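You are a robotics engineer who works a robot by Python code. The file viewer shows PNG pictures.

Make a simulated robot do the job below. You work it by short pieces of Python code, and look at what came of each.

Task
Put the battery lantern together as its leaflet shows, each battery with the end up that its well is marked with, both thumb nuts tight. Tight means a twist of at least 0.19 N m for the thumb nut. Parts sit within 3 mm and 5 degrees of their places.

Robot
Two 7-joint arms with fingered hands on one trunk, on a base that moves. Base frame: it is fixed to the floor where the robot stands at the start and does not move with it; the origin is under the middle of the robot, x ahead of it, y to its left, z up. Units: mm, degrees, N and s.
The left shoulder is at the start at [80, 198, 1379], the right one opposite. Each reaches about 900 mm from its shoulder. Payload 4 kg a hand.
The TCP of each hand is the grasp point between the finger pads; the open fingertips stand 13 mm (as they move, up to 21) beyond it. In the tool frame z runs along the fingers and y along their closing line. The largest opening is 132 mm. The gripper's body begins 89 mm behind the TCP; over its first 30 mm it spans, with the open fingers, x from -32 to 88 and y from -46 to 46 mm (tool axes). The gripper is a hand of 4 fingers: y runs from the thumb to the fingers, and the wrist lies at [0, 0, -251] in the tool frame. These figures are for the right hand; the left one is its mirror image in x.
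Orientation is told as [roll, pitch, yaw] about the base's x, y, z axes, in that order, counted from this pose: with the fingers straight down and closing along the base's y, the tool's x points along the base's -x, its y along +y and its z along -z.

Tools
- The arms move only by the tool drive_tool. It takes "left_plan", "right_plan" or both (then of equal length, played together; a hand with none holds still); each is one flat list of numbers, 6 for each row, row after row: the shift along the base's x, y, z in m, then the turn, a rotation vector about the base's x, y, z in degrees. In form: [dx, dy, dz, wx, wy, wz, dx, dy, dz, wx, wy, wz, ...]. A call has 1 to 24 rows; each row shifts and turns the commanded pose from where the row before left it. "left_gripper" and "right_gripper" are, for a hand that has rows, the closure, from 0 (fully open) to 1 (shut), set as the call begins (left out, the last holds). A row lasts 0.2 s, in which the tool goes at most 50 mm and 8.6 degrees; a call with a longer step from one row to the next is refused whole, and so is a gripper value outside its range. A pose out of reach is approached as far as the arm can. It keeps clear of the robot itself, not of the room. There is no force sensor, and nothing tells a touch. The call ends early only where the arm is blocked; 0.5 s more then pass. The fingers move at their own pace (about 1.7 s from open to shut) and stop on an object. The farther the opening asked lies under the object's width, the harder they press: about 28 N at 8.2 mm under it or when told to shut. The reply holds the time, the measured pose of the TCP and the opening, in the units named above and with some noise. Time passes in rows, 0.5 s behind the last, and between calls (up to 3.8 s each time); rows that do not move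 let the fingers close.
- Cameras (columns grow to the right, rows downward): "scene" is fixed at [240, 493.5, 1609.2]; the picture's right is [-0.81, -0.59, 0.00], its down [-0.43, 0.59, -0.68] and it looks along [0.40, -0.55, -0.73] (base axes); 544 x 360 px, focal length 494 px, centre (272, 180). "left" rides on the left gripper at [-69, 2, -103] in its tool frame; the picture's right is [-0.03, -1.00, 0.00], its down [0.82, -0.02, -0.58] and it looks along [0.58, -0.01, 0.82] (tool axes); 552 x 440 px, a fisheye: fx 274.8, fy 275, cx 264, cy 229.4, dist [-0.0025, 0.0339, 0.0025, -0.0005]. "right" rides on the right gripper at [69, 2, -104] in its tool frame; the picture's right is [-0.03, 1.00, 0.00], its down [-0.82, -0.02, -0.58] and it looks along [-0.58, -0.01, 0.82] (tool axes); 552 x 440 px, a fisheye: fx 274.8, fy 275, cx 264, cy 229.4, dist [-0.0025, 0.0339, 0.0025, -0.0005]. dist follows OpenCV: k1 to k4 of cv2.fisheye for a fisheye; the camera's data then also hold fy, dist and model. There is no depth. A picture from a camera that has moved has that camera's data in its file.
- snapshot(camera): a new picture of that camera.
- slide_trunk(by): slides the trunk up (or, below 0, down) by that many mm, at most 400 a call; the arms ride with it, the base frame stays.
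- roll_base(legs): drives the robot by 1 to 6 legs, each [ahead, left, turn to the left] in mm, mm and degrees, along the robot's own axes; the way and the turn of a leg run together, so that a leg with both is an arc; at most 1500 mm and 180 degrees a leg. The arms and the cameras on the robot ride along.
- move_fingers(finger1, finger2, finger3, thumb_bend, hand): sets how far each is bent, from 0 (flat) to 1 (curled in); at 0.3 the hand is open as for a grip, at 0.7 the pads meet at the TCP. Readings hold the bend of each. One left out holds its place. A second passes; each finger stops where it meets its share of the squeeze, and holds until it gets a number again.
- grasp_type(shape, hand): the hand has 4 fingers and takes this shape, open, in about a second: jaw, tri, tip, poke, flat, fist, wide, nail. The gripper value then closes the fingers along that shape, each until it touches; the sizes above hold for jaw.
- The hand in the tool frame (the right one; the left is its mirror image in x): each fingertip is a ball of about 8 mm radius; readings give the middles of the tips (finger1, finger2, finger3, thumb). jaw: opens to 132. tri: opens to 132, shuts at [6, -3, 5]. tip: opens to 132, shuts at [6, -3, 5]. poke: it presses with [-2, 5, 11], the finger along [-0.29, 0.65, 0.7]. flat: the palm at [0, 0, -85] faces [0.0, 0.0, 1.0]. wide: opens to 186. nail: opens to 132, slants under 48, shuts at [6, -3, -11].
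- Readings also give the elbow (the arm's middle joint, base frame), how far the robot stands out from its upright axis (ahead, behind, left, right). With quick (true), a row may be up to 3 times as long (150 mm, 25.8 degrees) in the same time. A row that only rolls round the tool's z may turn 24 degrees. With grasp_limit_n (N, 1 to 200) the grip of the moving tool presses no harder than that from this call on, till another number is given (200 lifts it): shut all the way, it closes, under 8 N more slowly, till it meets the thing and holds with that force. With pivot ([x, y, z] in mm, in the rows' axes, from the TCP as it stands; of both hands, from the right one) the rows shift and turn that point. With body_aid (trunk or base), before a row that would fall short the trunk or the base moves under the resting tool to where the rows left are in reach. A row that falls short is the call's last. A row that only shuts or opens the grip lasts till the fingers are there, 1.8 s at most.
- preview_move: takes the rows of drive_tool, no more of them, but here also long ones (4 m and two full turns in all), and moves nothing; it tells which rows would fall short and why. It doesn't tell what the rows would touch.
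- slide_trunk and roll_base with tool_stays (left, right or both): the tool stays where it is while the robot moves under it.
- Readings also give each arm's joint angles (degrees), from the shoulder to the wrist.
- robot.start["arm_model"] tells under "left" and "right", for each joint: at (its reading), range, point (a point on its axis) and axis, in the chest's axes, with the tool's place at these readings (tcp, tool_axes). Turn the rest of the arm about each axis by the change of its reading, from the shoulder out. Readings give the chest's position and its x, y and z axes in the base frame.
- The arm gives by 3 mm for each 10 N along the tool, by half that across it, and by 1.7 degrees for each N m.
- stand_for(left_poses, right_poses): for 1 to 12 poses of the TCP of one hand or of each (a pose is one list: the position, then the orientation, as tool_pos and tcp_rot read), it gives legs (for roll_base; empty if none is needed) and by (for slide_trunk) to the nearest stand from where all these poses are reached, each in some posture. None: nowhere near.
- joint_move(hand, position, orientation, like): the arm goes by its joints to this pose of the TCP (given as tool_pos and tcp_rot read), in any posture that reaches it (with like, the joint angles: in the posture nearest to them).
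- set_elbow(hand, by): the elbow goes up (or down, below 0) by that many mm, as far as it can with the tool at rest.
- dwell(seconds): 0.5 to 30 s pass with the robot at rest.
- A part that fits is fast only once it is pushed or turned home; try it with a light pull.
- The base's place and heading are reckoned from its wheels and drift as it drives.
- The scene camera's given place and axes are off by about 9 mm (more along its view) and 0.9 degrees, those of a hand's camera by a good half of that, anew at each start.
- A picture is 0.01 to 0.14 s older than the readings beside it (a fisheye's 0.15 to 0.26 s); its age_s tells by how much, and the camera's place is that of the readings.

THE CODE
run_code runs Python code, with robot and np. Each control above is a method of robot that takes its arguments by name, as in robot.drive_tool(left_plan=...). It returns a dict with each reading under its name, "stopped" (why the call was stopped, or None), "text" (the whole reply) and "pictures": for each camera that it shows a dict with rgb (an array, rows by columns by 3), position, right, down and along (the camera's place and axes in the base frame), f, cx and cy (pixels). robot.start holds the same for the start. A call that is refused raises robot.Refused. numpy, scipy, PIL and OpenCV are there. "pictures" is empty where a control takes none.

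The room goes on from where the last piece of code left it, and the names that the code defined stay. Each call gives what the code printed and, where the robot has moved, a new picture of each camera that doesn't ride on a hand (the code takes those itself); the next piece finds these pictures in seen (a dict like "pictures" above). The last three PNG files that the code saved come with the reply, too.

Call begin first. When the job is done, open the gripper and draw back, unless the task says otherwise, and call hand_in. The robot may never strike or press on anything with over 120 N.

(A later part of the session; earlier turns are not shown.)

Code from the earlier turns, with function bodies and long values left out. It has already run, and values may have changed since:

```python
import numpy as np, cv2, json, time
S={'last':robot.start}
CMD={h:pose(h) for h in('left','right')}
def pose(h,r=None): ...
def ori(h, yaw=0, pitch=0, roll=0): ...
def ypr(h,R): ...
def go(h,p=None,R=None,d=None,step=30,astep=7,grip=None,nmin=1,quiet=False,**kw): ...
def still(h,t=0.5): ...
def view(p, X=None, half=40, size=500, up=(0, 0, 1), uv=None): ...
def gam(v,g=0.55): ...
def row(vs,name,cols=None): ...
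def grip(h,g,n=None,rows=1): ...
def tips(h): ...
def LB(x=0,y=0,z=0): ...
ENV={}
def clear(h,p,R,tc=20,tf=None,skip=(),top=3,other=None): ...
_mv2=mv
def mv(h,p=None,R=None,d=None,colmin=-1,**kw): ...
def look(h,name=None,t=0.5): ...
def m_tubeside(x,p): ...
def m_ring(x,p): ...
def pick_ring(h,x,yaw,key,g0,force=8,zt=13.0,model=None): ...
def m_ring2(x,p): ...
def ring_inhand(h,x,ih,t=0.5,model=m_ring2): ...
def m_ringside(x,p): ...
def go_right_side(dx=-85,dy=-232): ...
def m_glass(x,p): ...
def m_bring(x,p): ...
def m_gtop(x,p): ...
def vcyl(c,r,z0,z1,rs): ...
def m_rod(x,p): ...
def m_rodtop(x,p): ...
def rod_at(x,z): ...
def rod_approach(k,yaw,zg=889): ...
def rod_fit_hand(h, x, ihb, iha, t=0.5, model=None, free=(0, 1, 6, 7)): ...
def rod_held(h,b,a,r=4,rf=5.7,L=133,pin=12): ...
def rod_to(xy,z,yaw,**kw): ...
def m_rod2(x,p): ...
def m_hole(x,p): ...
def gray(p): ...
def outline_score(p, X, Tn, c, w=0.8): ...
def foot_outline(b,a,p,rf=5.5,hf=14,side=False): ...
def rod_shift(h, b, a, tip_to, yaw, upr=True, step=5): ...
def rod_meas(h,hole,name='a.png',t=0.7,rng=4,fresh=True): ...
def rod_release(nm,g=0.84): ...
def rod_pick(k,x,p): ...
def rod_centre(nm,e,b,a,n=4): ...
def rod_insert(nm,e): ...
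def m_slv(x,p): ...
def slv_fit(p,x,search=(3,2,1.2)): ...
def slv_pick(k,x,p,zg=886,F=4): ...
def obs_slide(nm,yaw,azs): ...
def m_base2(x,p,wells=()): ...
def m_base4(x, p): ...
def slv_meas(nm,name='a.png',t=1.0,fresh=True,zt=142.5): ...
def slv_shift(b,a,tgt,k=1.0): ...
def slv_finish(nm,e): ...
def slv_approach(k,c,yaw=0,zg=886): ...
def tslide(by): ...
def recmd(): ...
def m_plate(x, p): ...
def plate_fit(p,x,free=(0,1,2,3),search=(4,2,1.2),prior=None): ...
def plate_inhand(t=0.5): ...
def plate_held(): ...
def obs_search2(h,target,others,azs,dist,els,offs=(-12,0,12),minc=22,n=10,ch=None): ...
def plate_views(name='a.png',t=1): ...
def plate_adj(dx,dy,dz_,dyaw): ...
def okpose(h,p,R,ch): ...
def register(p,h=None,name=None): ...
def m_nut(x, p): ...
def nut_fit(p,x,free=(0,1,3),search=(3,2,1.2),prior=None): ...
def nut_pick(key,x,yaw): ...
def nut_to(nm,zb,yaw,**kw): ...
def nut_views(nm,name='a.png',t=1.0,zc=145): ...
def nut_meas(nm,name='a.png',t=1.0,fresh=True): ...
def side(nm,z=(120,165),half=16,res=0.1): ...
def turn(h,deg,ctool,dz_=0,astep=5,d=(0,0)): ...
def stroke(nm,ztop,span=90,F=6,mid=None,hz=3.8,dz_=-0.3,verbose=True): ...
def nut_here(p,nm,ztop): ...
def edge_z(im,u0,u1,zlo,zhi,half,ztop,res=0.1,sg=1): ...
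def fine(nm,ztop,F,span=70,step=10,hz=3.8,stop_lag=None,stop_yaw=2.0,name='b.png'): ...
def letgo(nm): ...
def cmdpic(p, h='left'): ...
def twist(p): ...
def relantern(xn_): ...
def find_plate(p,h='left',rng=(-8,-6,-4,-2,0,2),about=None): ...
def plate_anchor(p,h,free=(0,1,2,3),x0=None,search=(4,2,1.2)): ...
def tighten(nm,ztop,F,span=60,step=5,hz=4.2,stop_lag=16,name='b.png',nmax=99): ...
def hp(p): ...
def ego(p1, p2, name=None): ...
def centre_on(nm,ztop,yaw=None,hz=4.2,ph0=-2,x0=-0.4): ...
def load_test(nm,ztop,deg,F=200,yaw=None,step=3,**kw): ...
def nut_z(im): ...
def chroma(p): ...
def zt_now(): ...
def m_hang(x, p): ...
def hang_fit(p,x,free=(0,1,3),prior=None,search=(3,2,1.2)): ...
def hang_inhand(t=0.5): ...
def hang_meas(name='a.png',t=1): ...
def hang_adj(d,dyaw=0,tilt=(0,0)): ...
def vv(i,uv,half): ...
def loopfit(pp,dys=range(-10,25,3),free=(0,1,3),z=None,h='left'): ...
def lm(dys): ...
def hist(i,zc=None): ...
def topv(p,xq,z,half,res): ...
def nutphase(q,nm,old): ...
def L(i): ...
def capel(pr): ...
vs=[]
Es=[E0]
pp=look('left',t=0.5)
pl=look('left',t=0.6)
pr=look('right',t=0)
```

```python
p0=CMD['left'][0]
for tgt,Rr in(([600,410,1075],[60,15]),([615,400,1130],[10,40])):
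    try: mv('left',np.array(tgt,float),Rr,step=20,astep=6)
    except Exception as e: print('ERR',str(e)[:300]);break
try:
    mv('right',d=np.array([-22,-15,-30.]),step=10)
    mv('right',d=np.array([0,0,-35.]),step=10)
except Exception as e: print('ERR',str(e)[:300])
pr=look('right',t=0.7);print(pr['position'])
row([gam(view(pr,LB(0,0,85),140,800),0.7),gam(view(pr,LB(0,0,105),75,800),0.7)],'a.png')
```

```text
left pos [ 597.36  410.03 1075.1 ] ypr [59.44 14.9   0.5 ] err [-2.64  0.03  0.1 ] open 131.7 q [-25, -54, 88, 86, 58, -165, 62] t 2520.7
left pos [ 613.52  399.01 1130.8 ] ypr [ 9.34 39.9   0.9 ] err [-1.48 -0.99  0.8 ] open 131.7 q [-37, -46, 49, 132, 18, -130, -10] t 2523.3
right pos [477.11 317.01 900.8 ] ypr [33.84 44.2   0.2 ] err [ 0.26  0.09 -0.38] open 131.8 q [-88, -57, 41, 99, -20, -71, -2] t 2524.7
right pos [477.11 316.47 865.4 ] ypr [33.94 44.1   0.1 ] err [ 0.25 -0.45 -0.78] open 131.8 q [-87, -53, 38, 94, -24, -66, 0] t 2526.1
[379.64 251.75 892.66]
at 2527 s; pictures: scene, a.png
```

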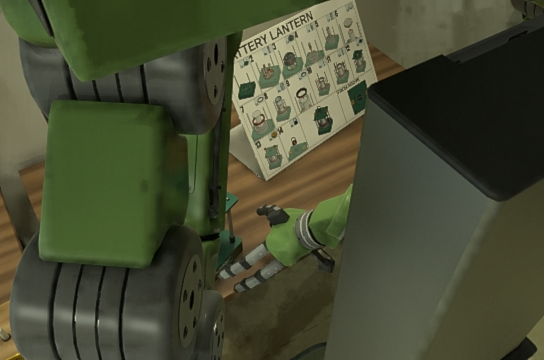

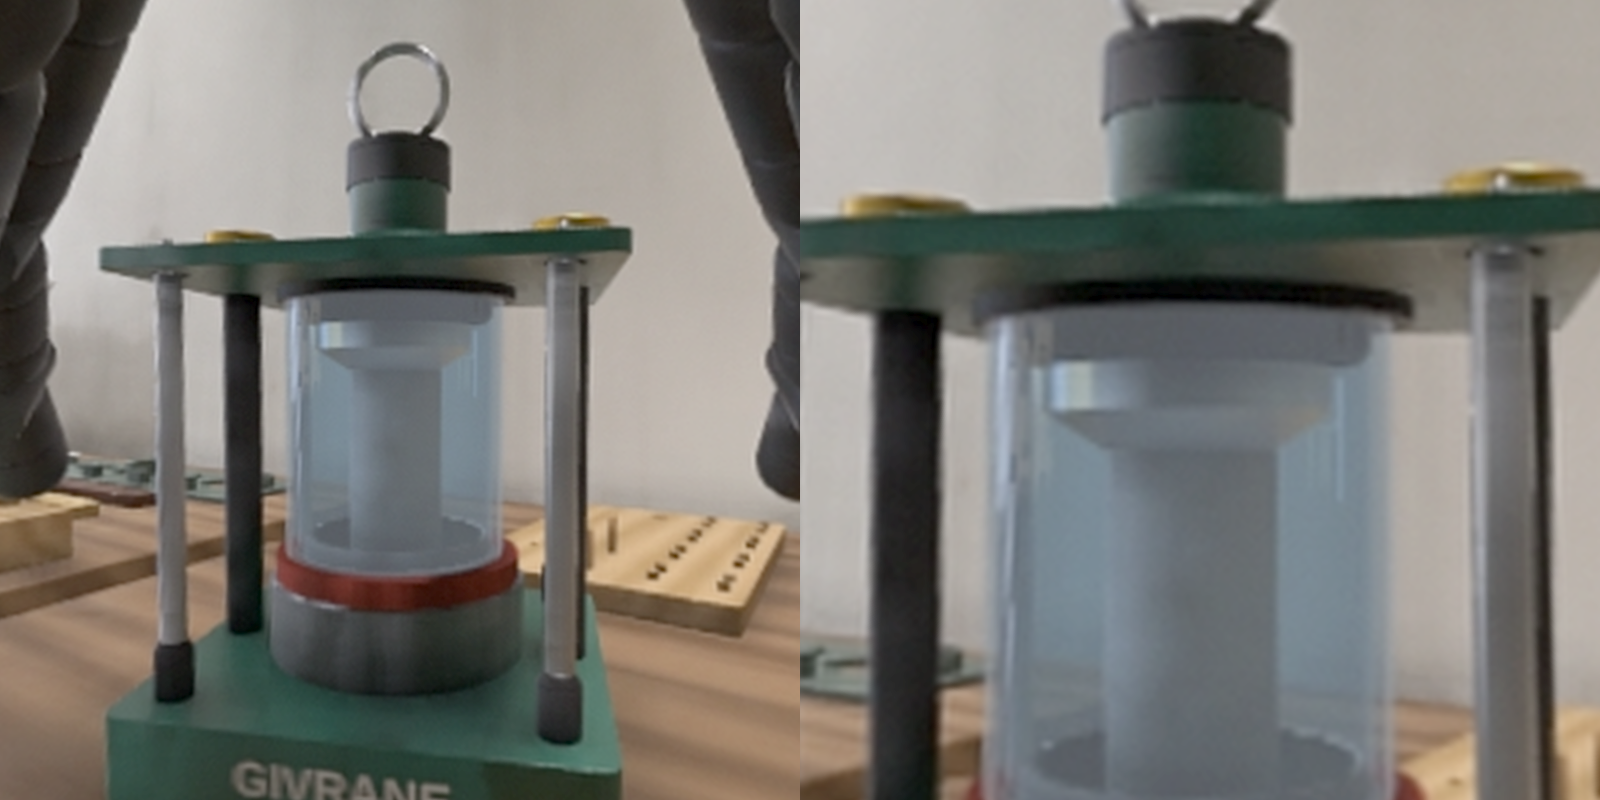

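```python
try:
    mv('right',d=np.array([0,-15,60.]),step=15)
    mv('right',np.array([500,150,985.]),[50,44],step=25,astep=5)
except Exception as e: print('ERR',str(e)[:300])
still('left',5)
pl=look('left',t=0.5);pr=look('right',t=0)
try: x,xq=loopfit(pl,(-3,0,3))
except Exception as e: print(e)
print(S['last']['left_opening'],S['last']['right_opening'],CMD['left'][0],CMD['right'][0])
row([cv2.resize(np.ascontiguousarray(q['rgb'][::-1,::-1]),(828,660),interpolation=cv2.INTER_CUBIC) for q in(pl,pr)],'a.png')
row([gam(view(pl,LB(0,0,100),140,650),0.8),gam(view(pr,LB(0,0,85),150,650),0.7)],'b.png')
```

```text
right pos [475.04 301.3  924.4 ] ypr [33.94 44.1   0.1 ] err [-1.82 -0.62 -1.78] open 131.8 q [-88, -60, 39, 106, -19, -73, -3] t 2528.4
ERR column [  22.  -63.   15.  136.   68.  -88. -140.] at 0.80
plate [582.44 390.88 919.28  22.81] (26, 0.11) | loop vs nuts -3.0 score 0 cap-plate [ 0.   0.  33.3] loop ctr in tool [-120.3    3.4   92.7] loop vs hand 100.4 [18.   13.    0.    0.   30.6  16.3   2.05]
131.7 131.8 [ 615.  400. 1130.] [476.86 301.92 926.18]
at 2534 s; pictures: scene, a.png, b.png
```

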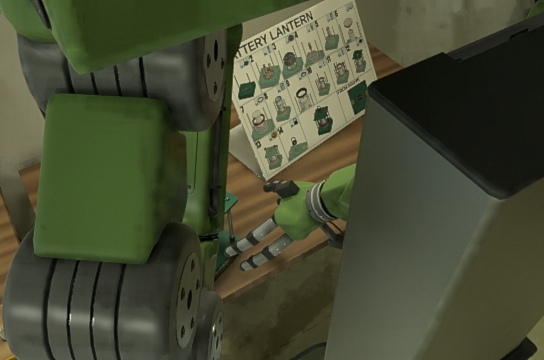

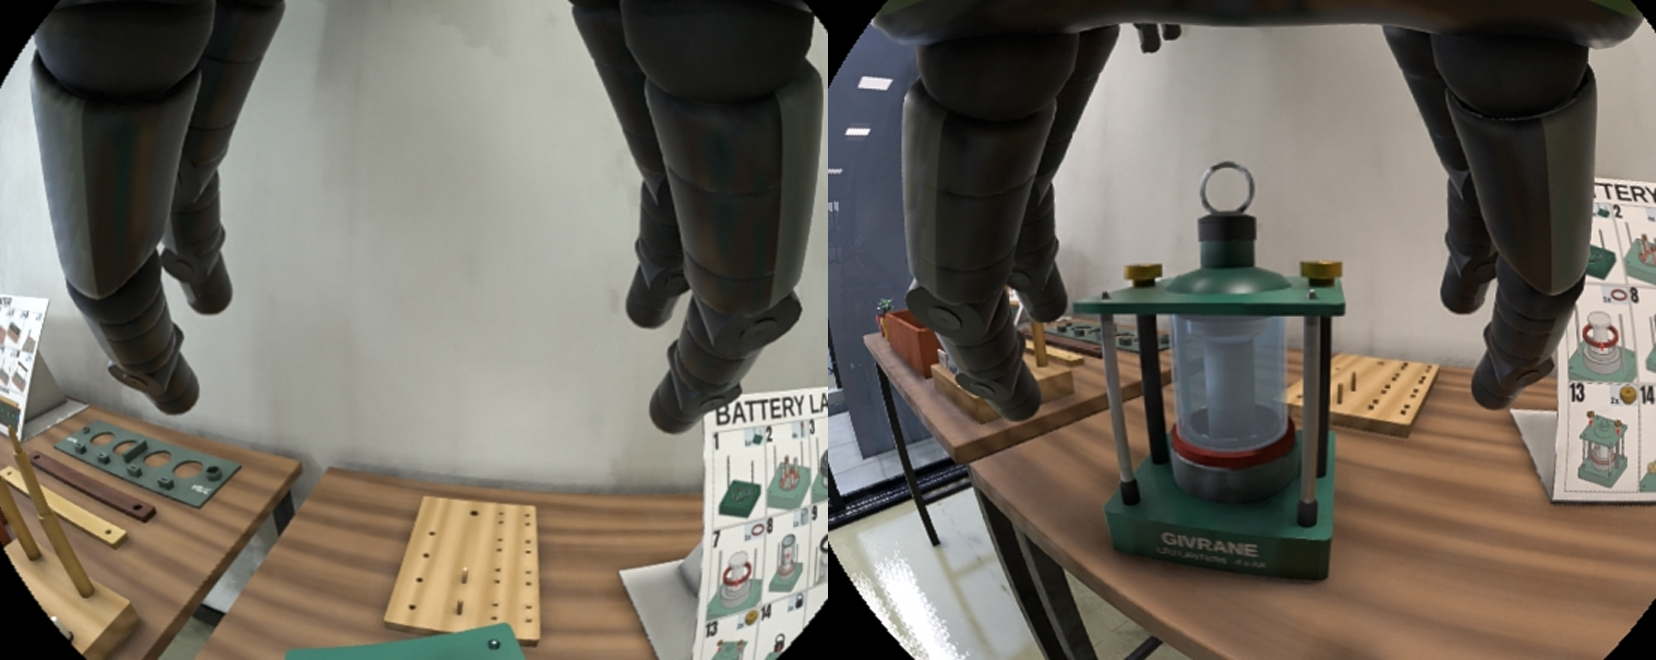

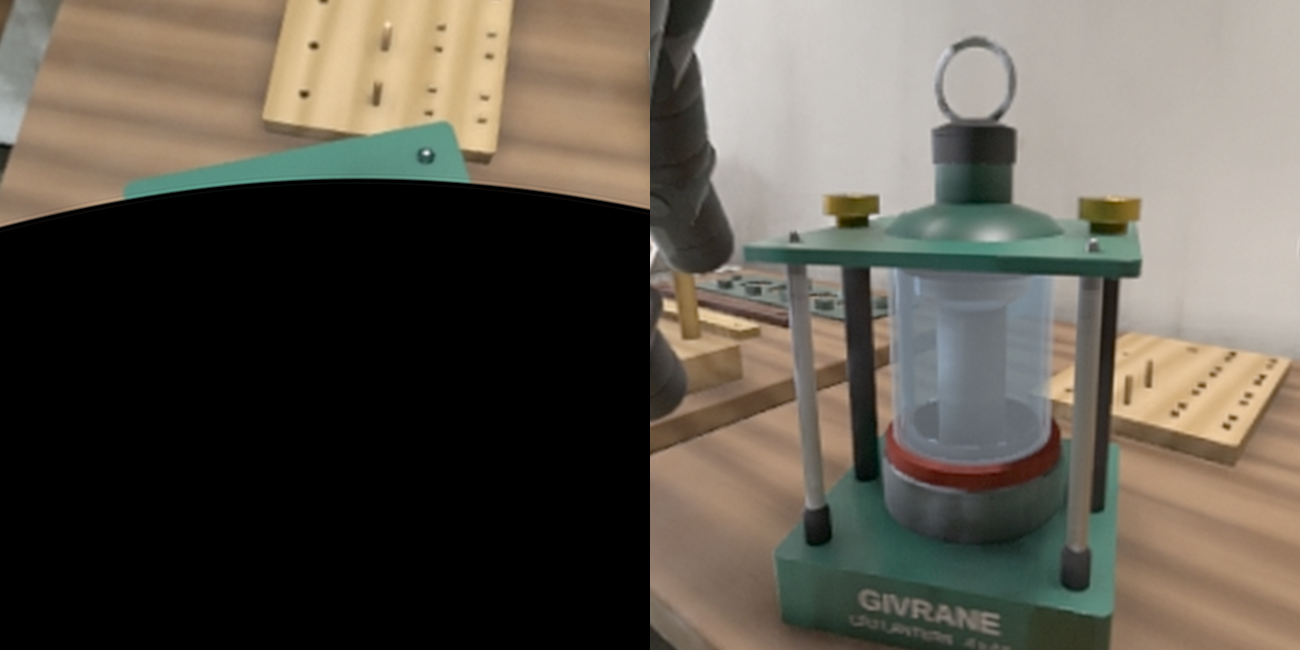

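```python
for tgt,Rr in(([490,240,960.],[40,44]),([510,170,1000.],[45,44])):
    try: _mv2('right',np.array(tgt),ori('right',*Rr),step=20,astep=5)
    except Exception as e: print('ERR',str(e)[:300]);break
still('left',3)
pr=look('right',t=0.5)
print(S['last']['left_opening'], S['last']['right_opening'], pose('left')[0], pose('right')[0])
row([cv2.resize(np.ascontiguousarray(pr['rgb'][::-1,::-1]),(828,660),interpolation=cv2.INTER_CUBIC),gam(view(pr,LB(0,0,85),150,660),0.7)],'a.png')
```

```text
right pos [488.95 239.25 959.  ] ypr [40.24 43.9  -0.2 ] err [-1.05 -0.75 -1.  ] open 131.8 q [-62, -67, 26, 126, -8, -52, -44] t 2535.4
ERR preview: right hand would fall short: row 2 (row 2: the arm would meet the robot's body; short by 25.0 mm and 1.0 degrees; no clear posture reaches the last pose from here; it does with the base 0.0 mm ahead and 100.0 to the left; it does with the tool turned by [-10.0, -4.0, -10.0] degrees about th
131.7 131.8 [ 613.69  398.86 1131.2 ] [488.67 239.14 959.  ]
at 2539 s; pictures: scene, a.png
```

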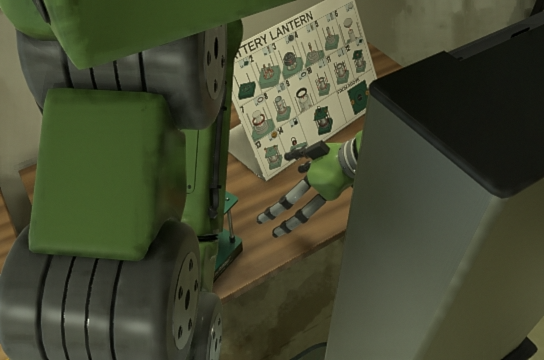

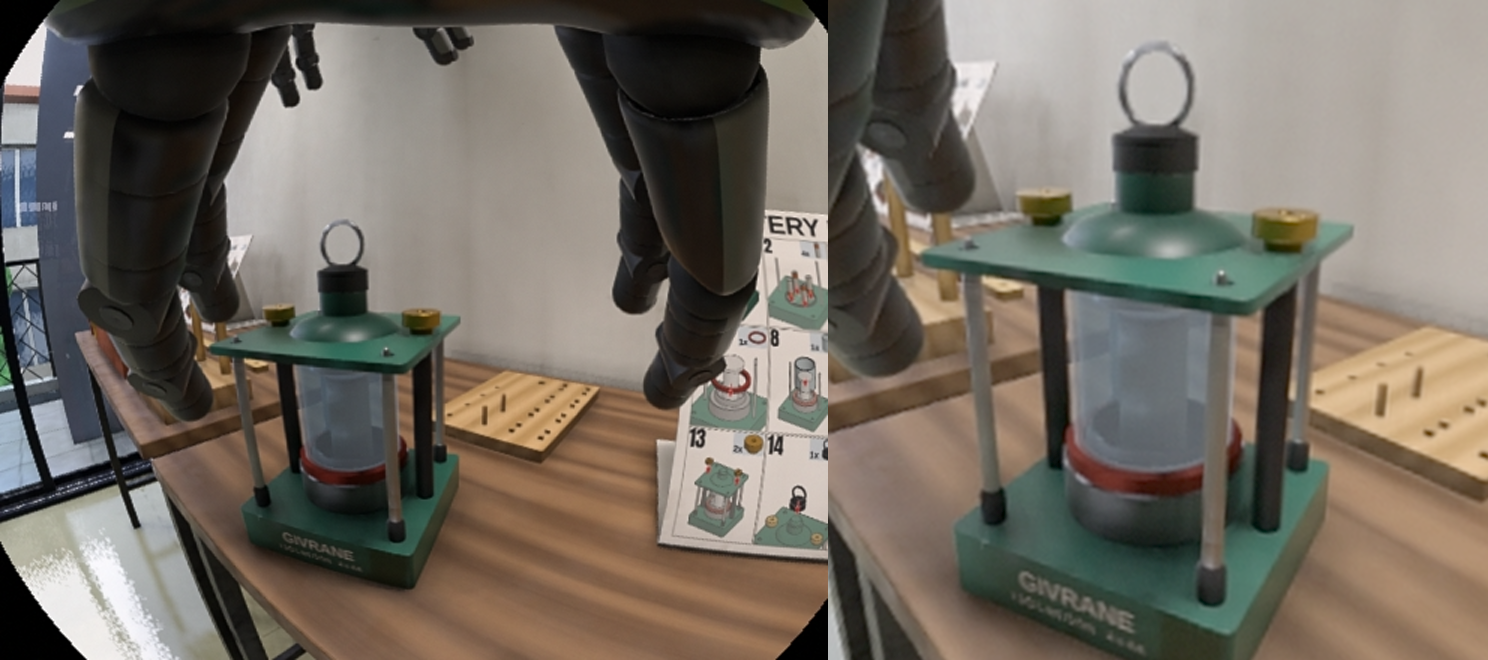

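Request:
hand_in()

```text
Handed in.
```

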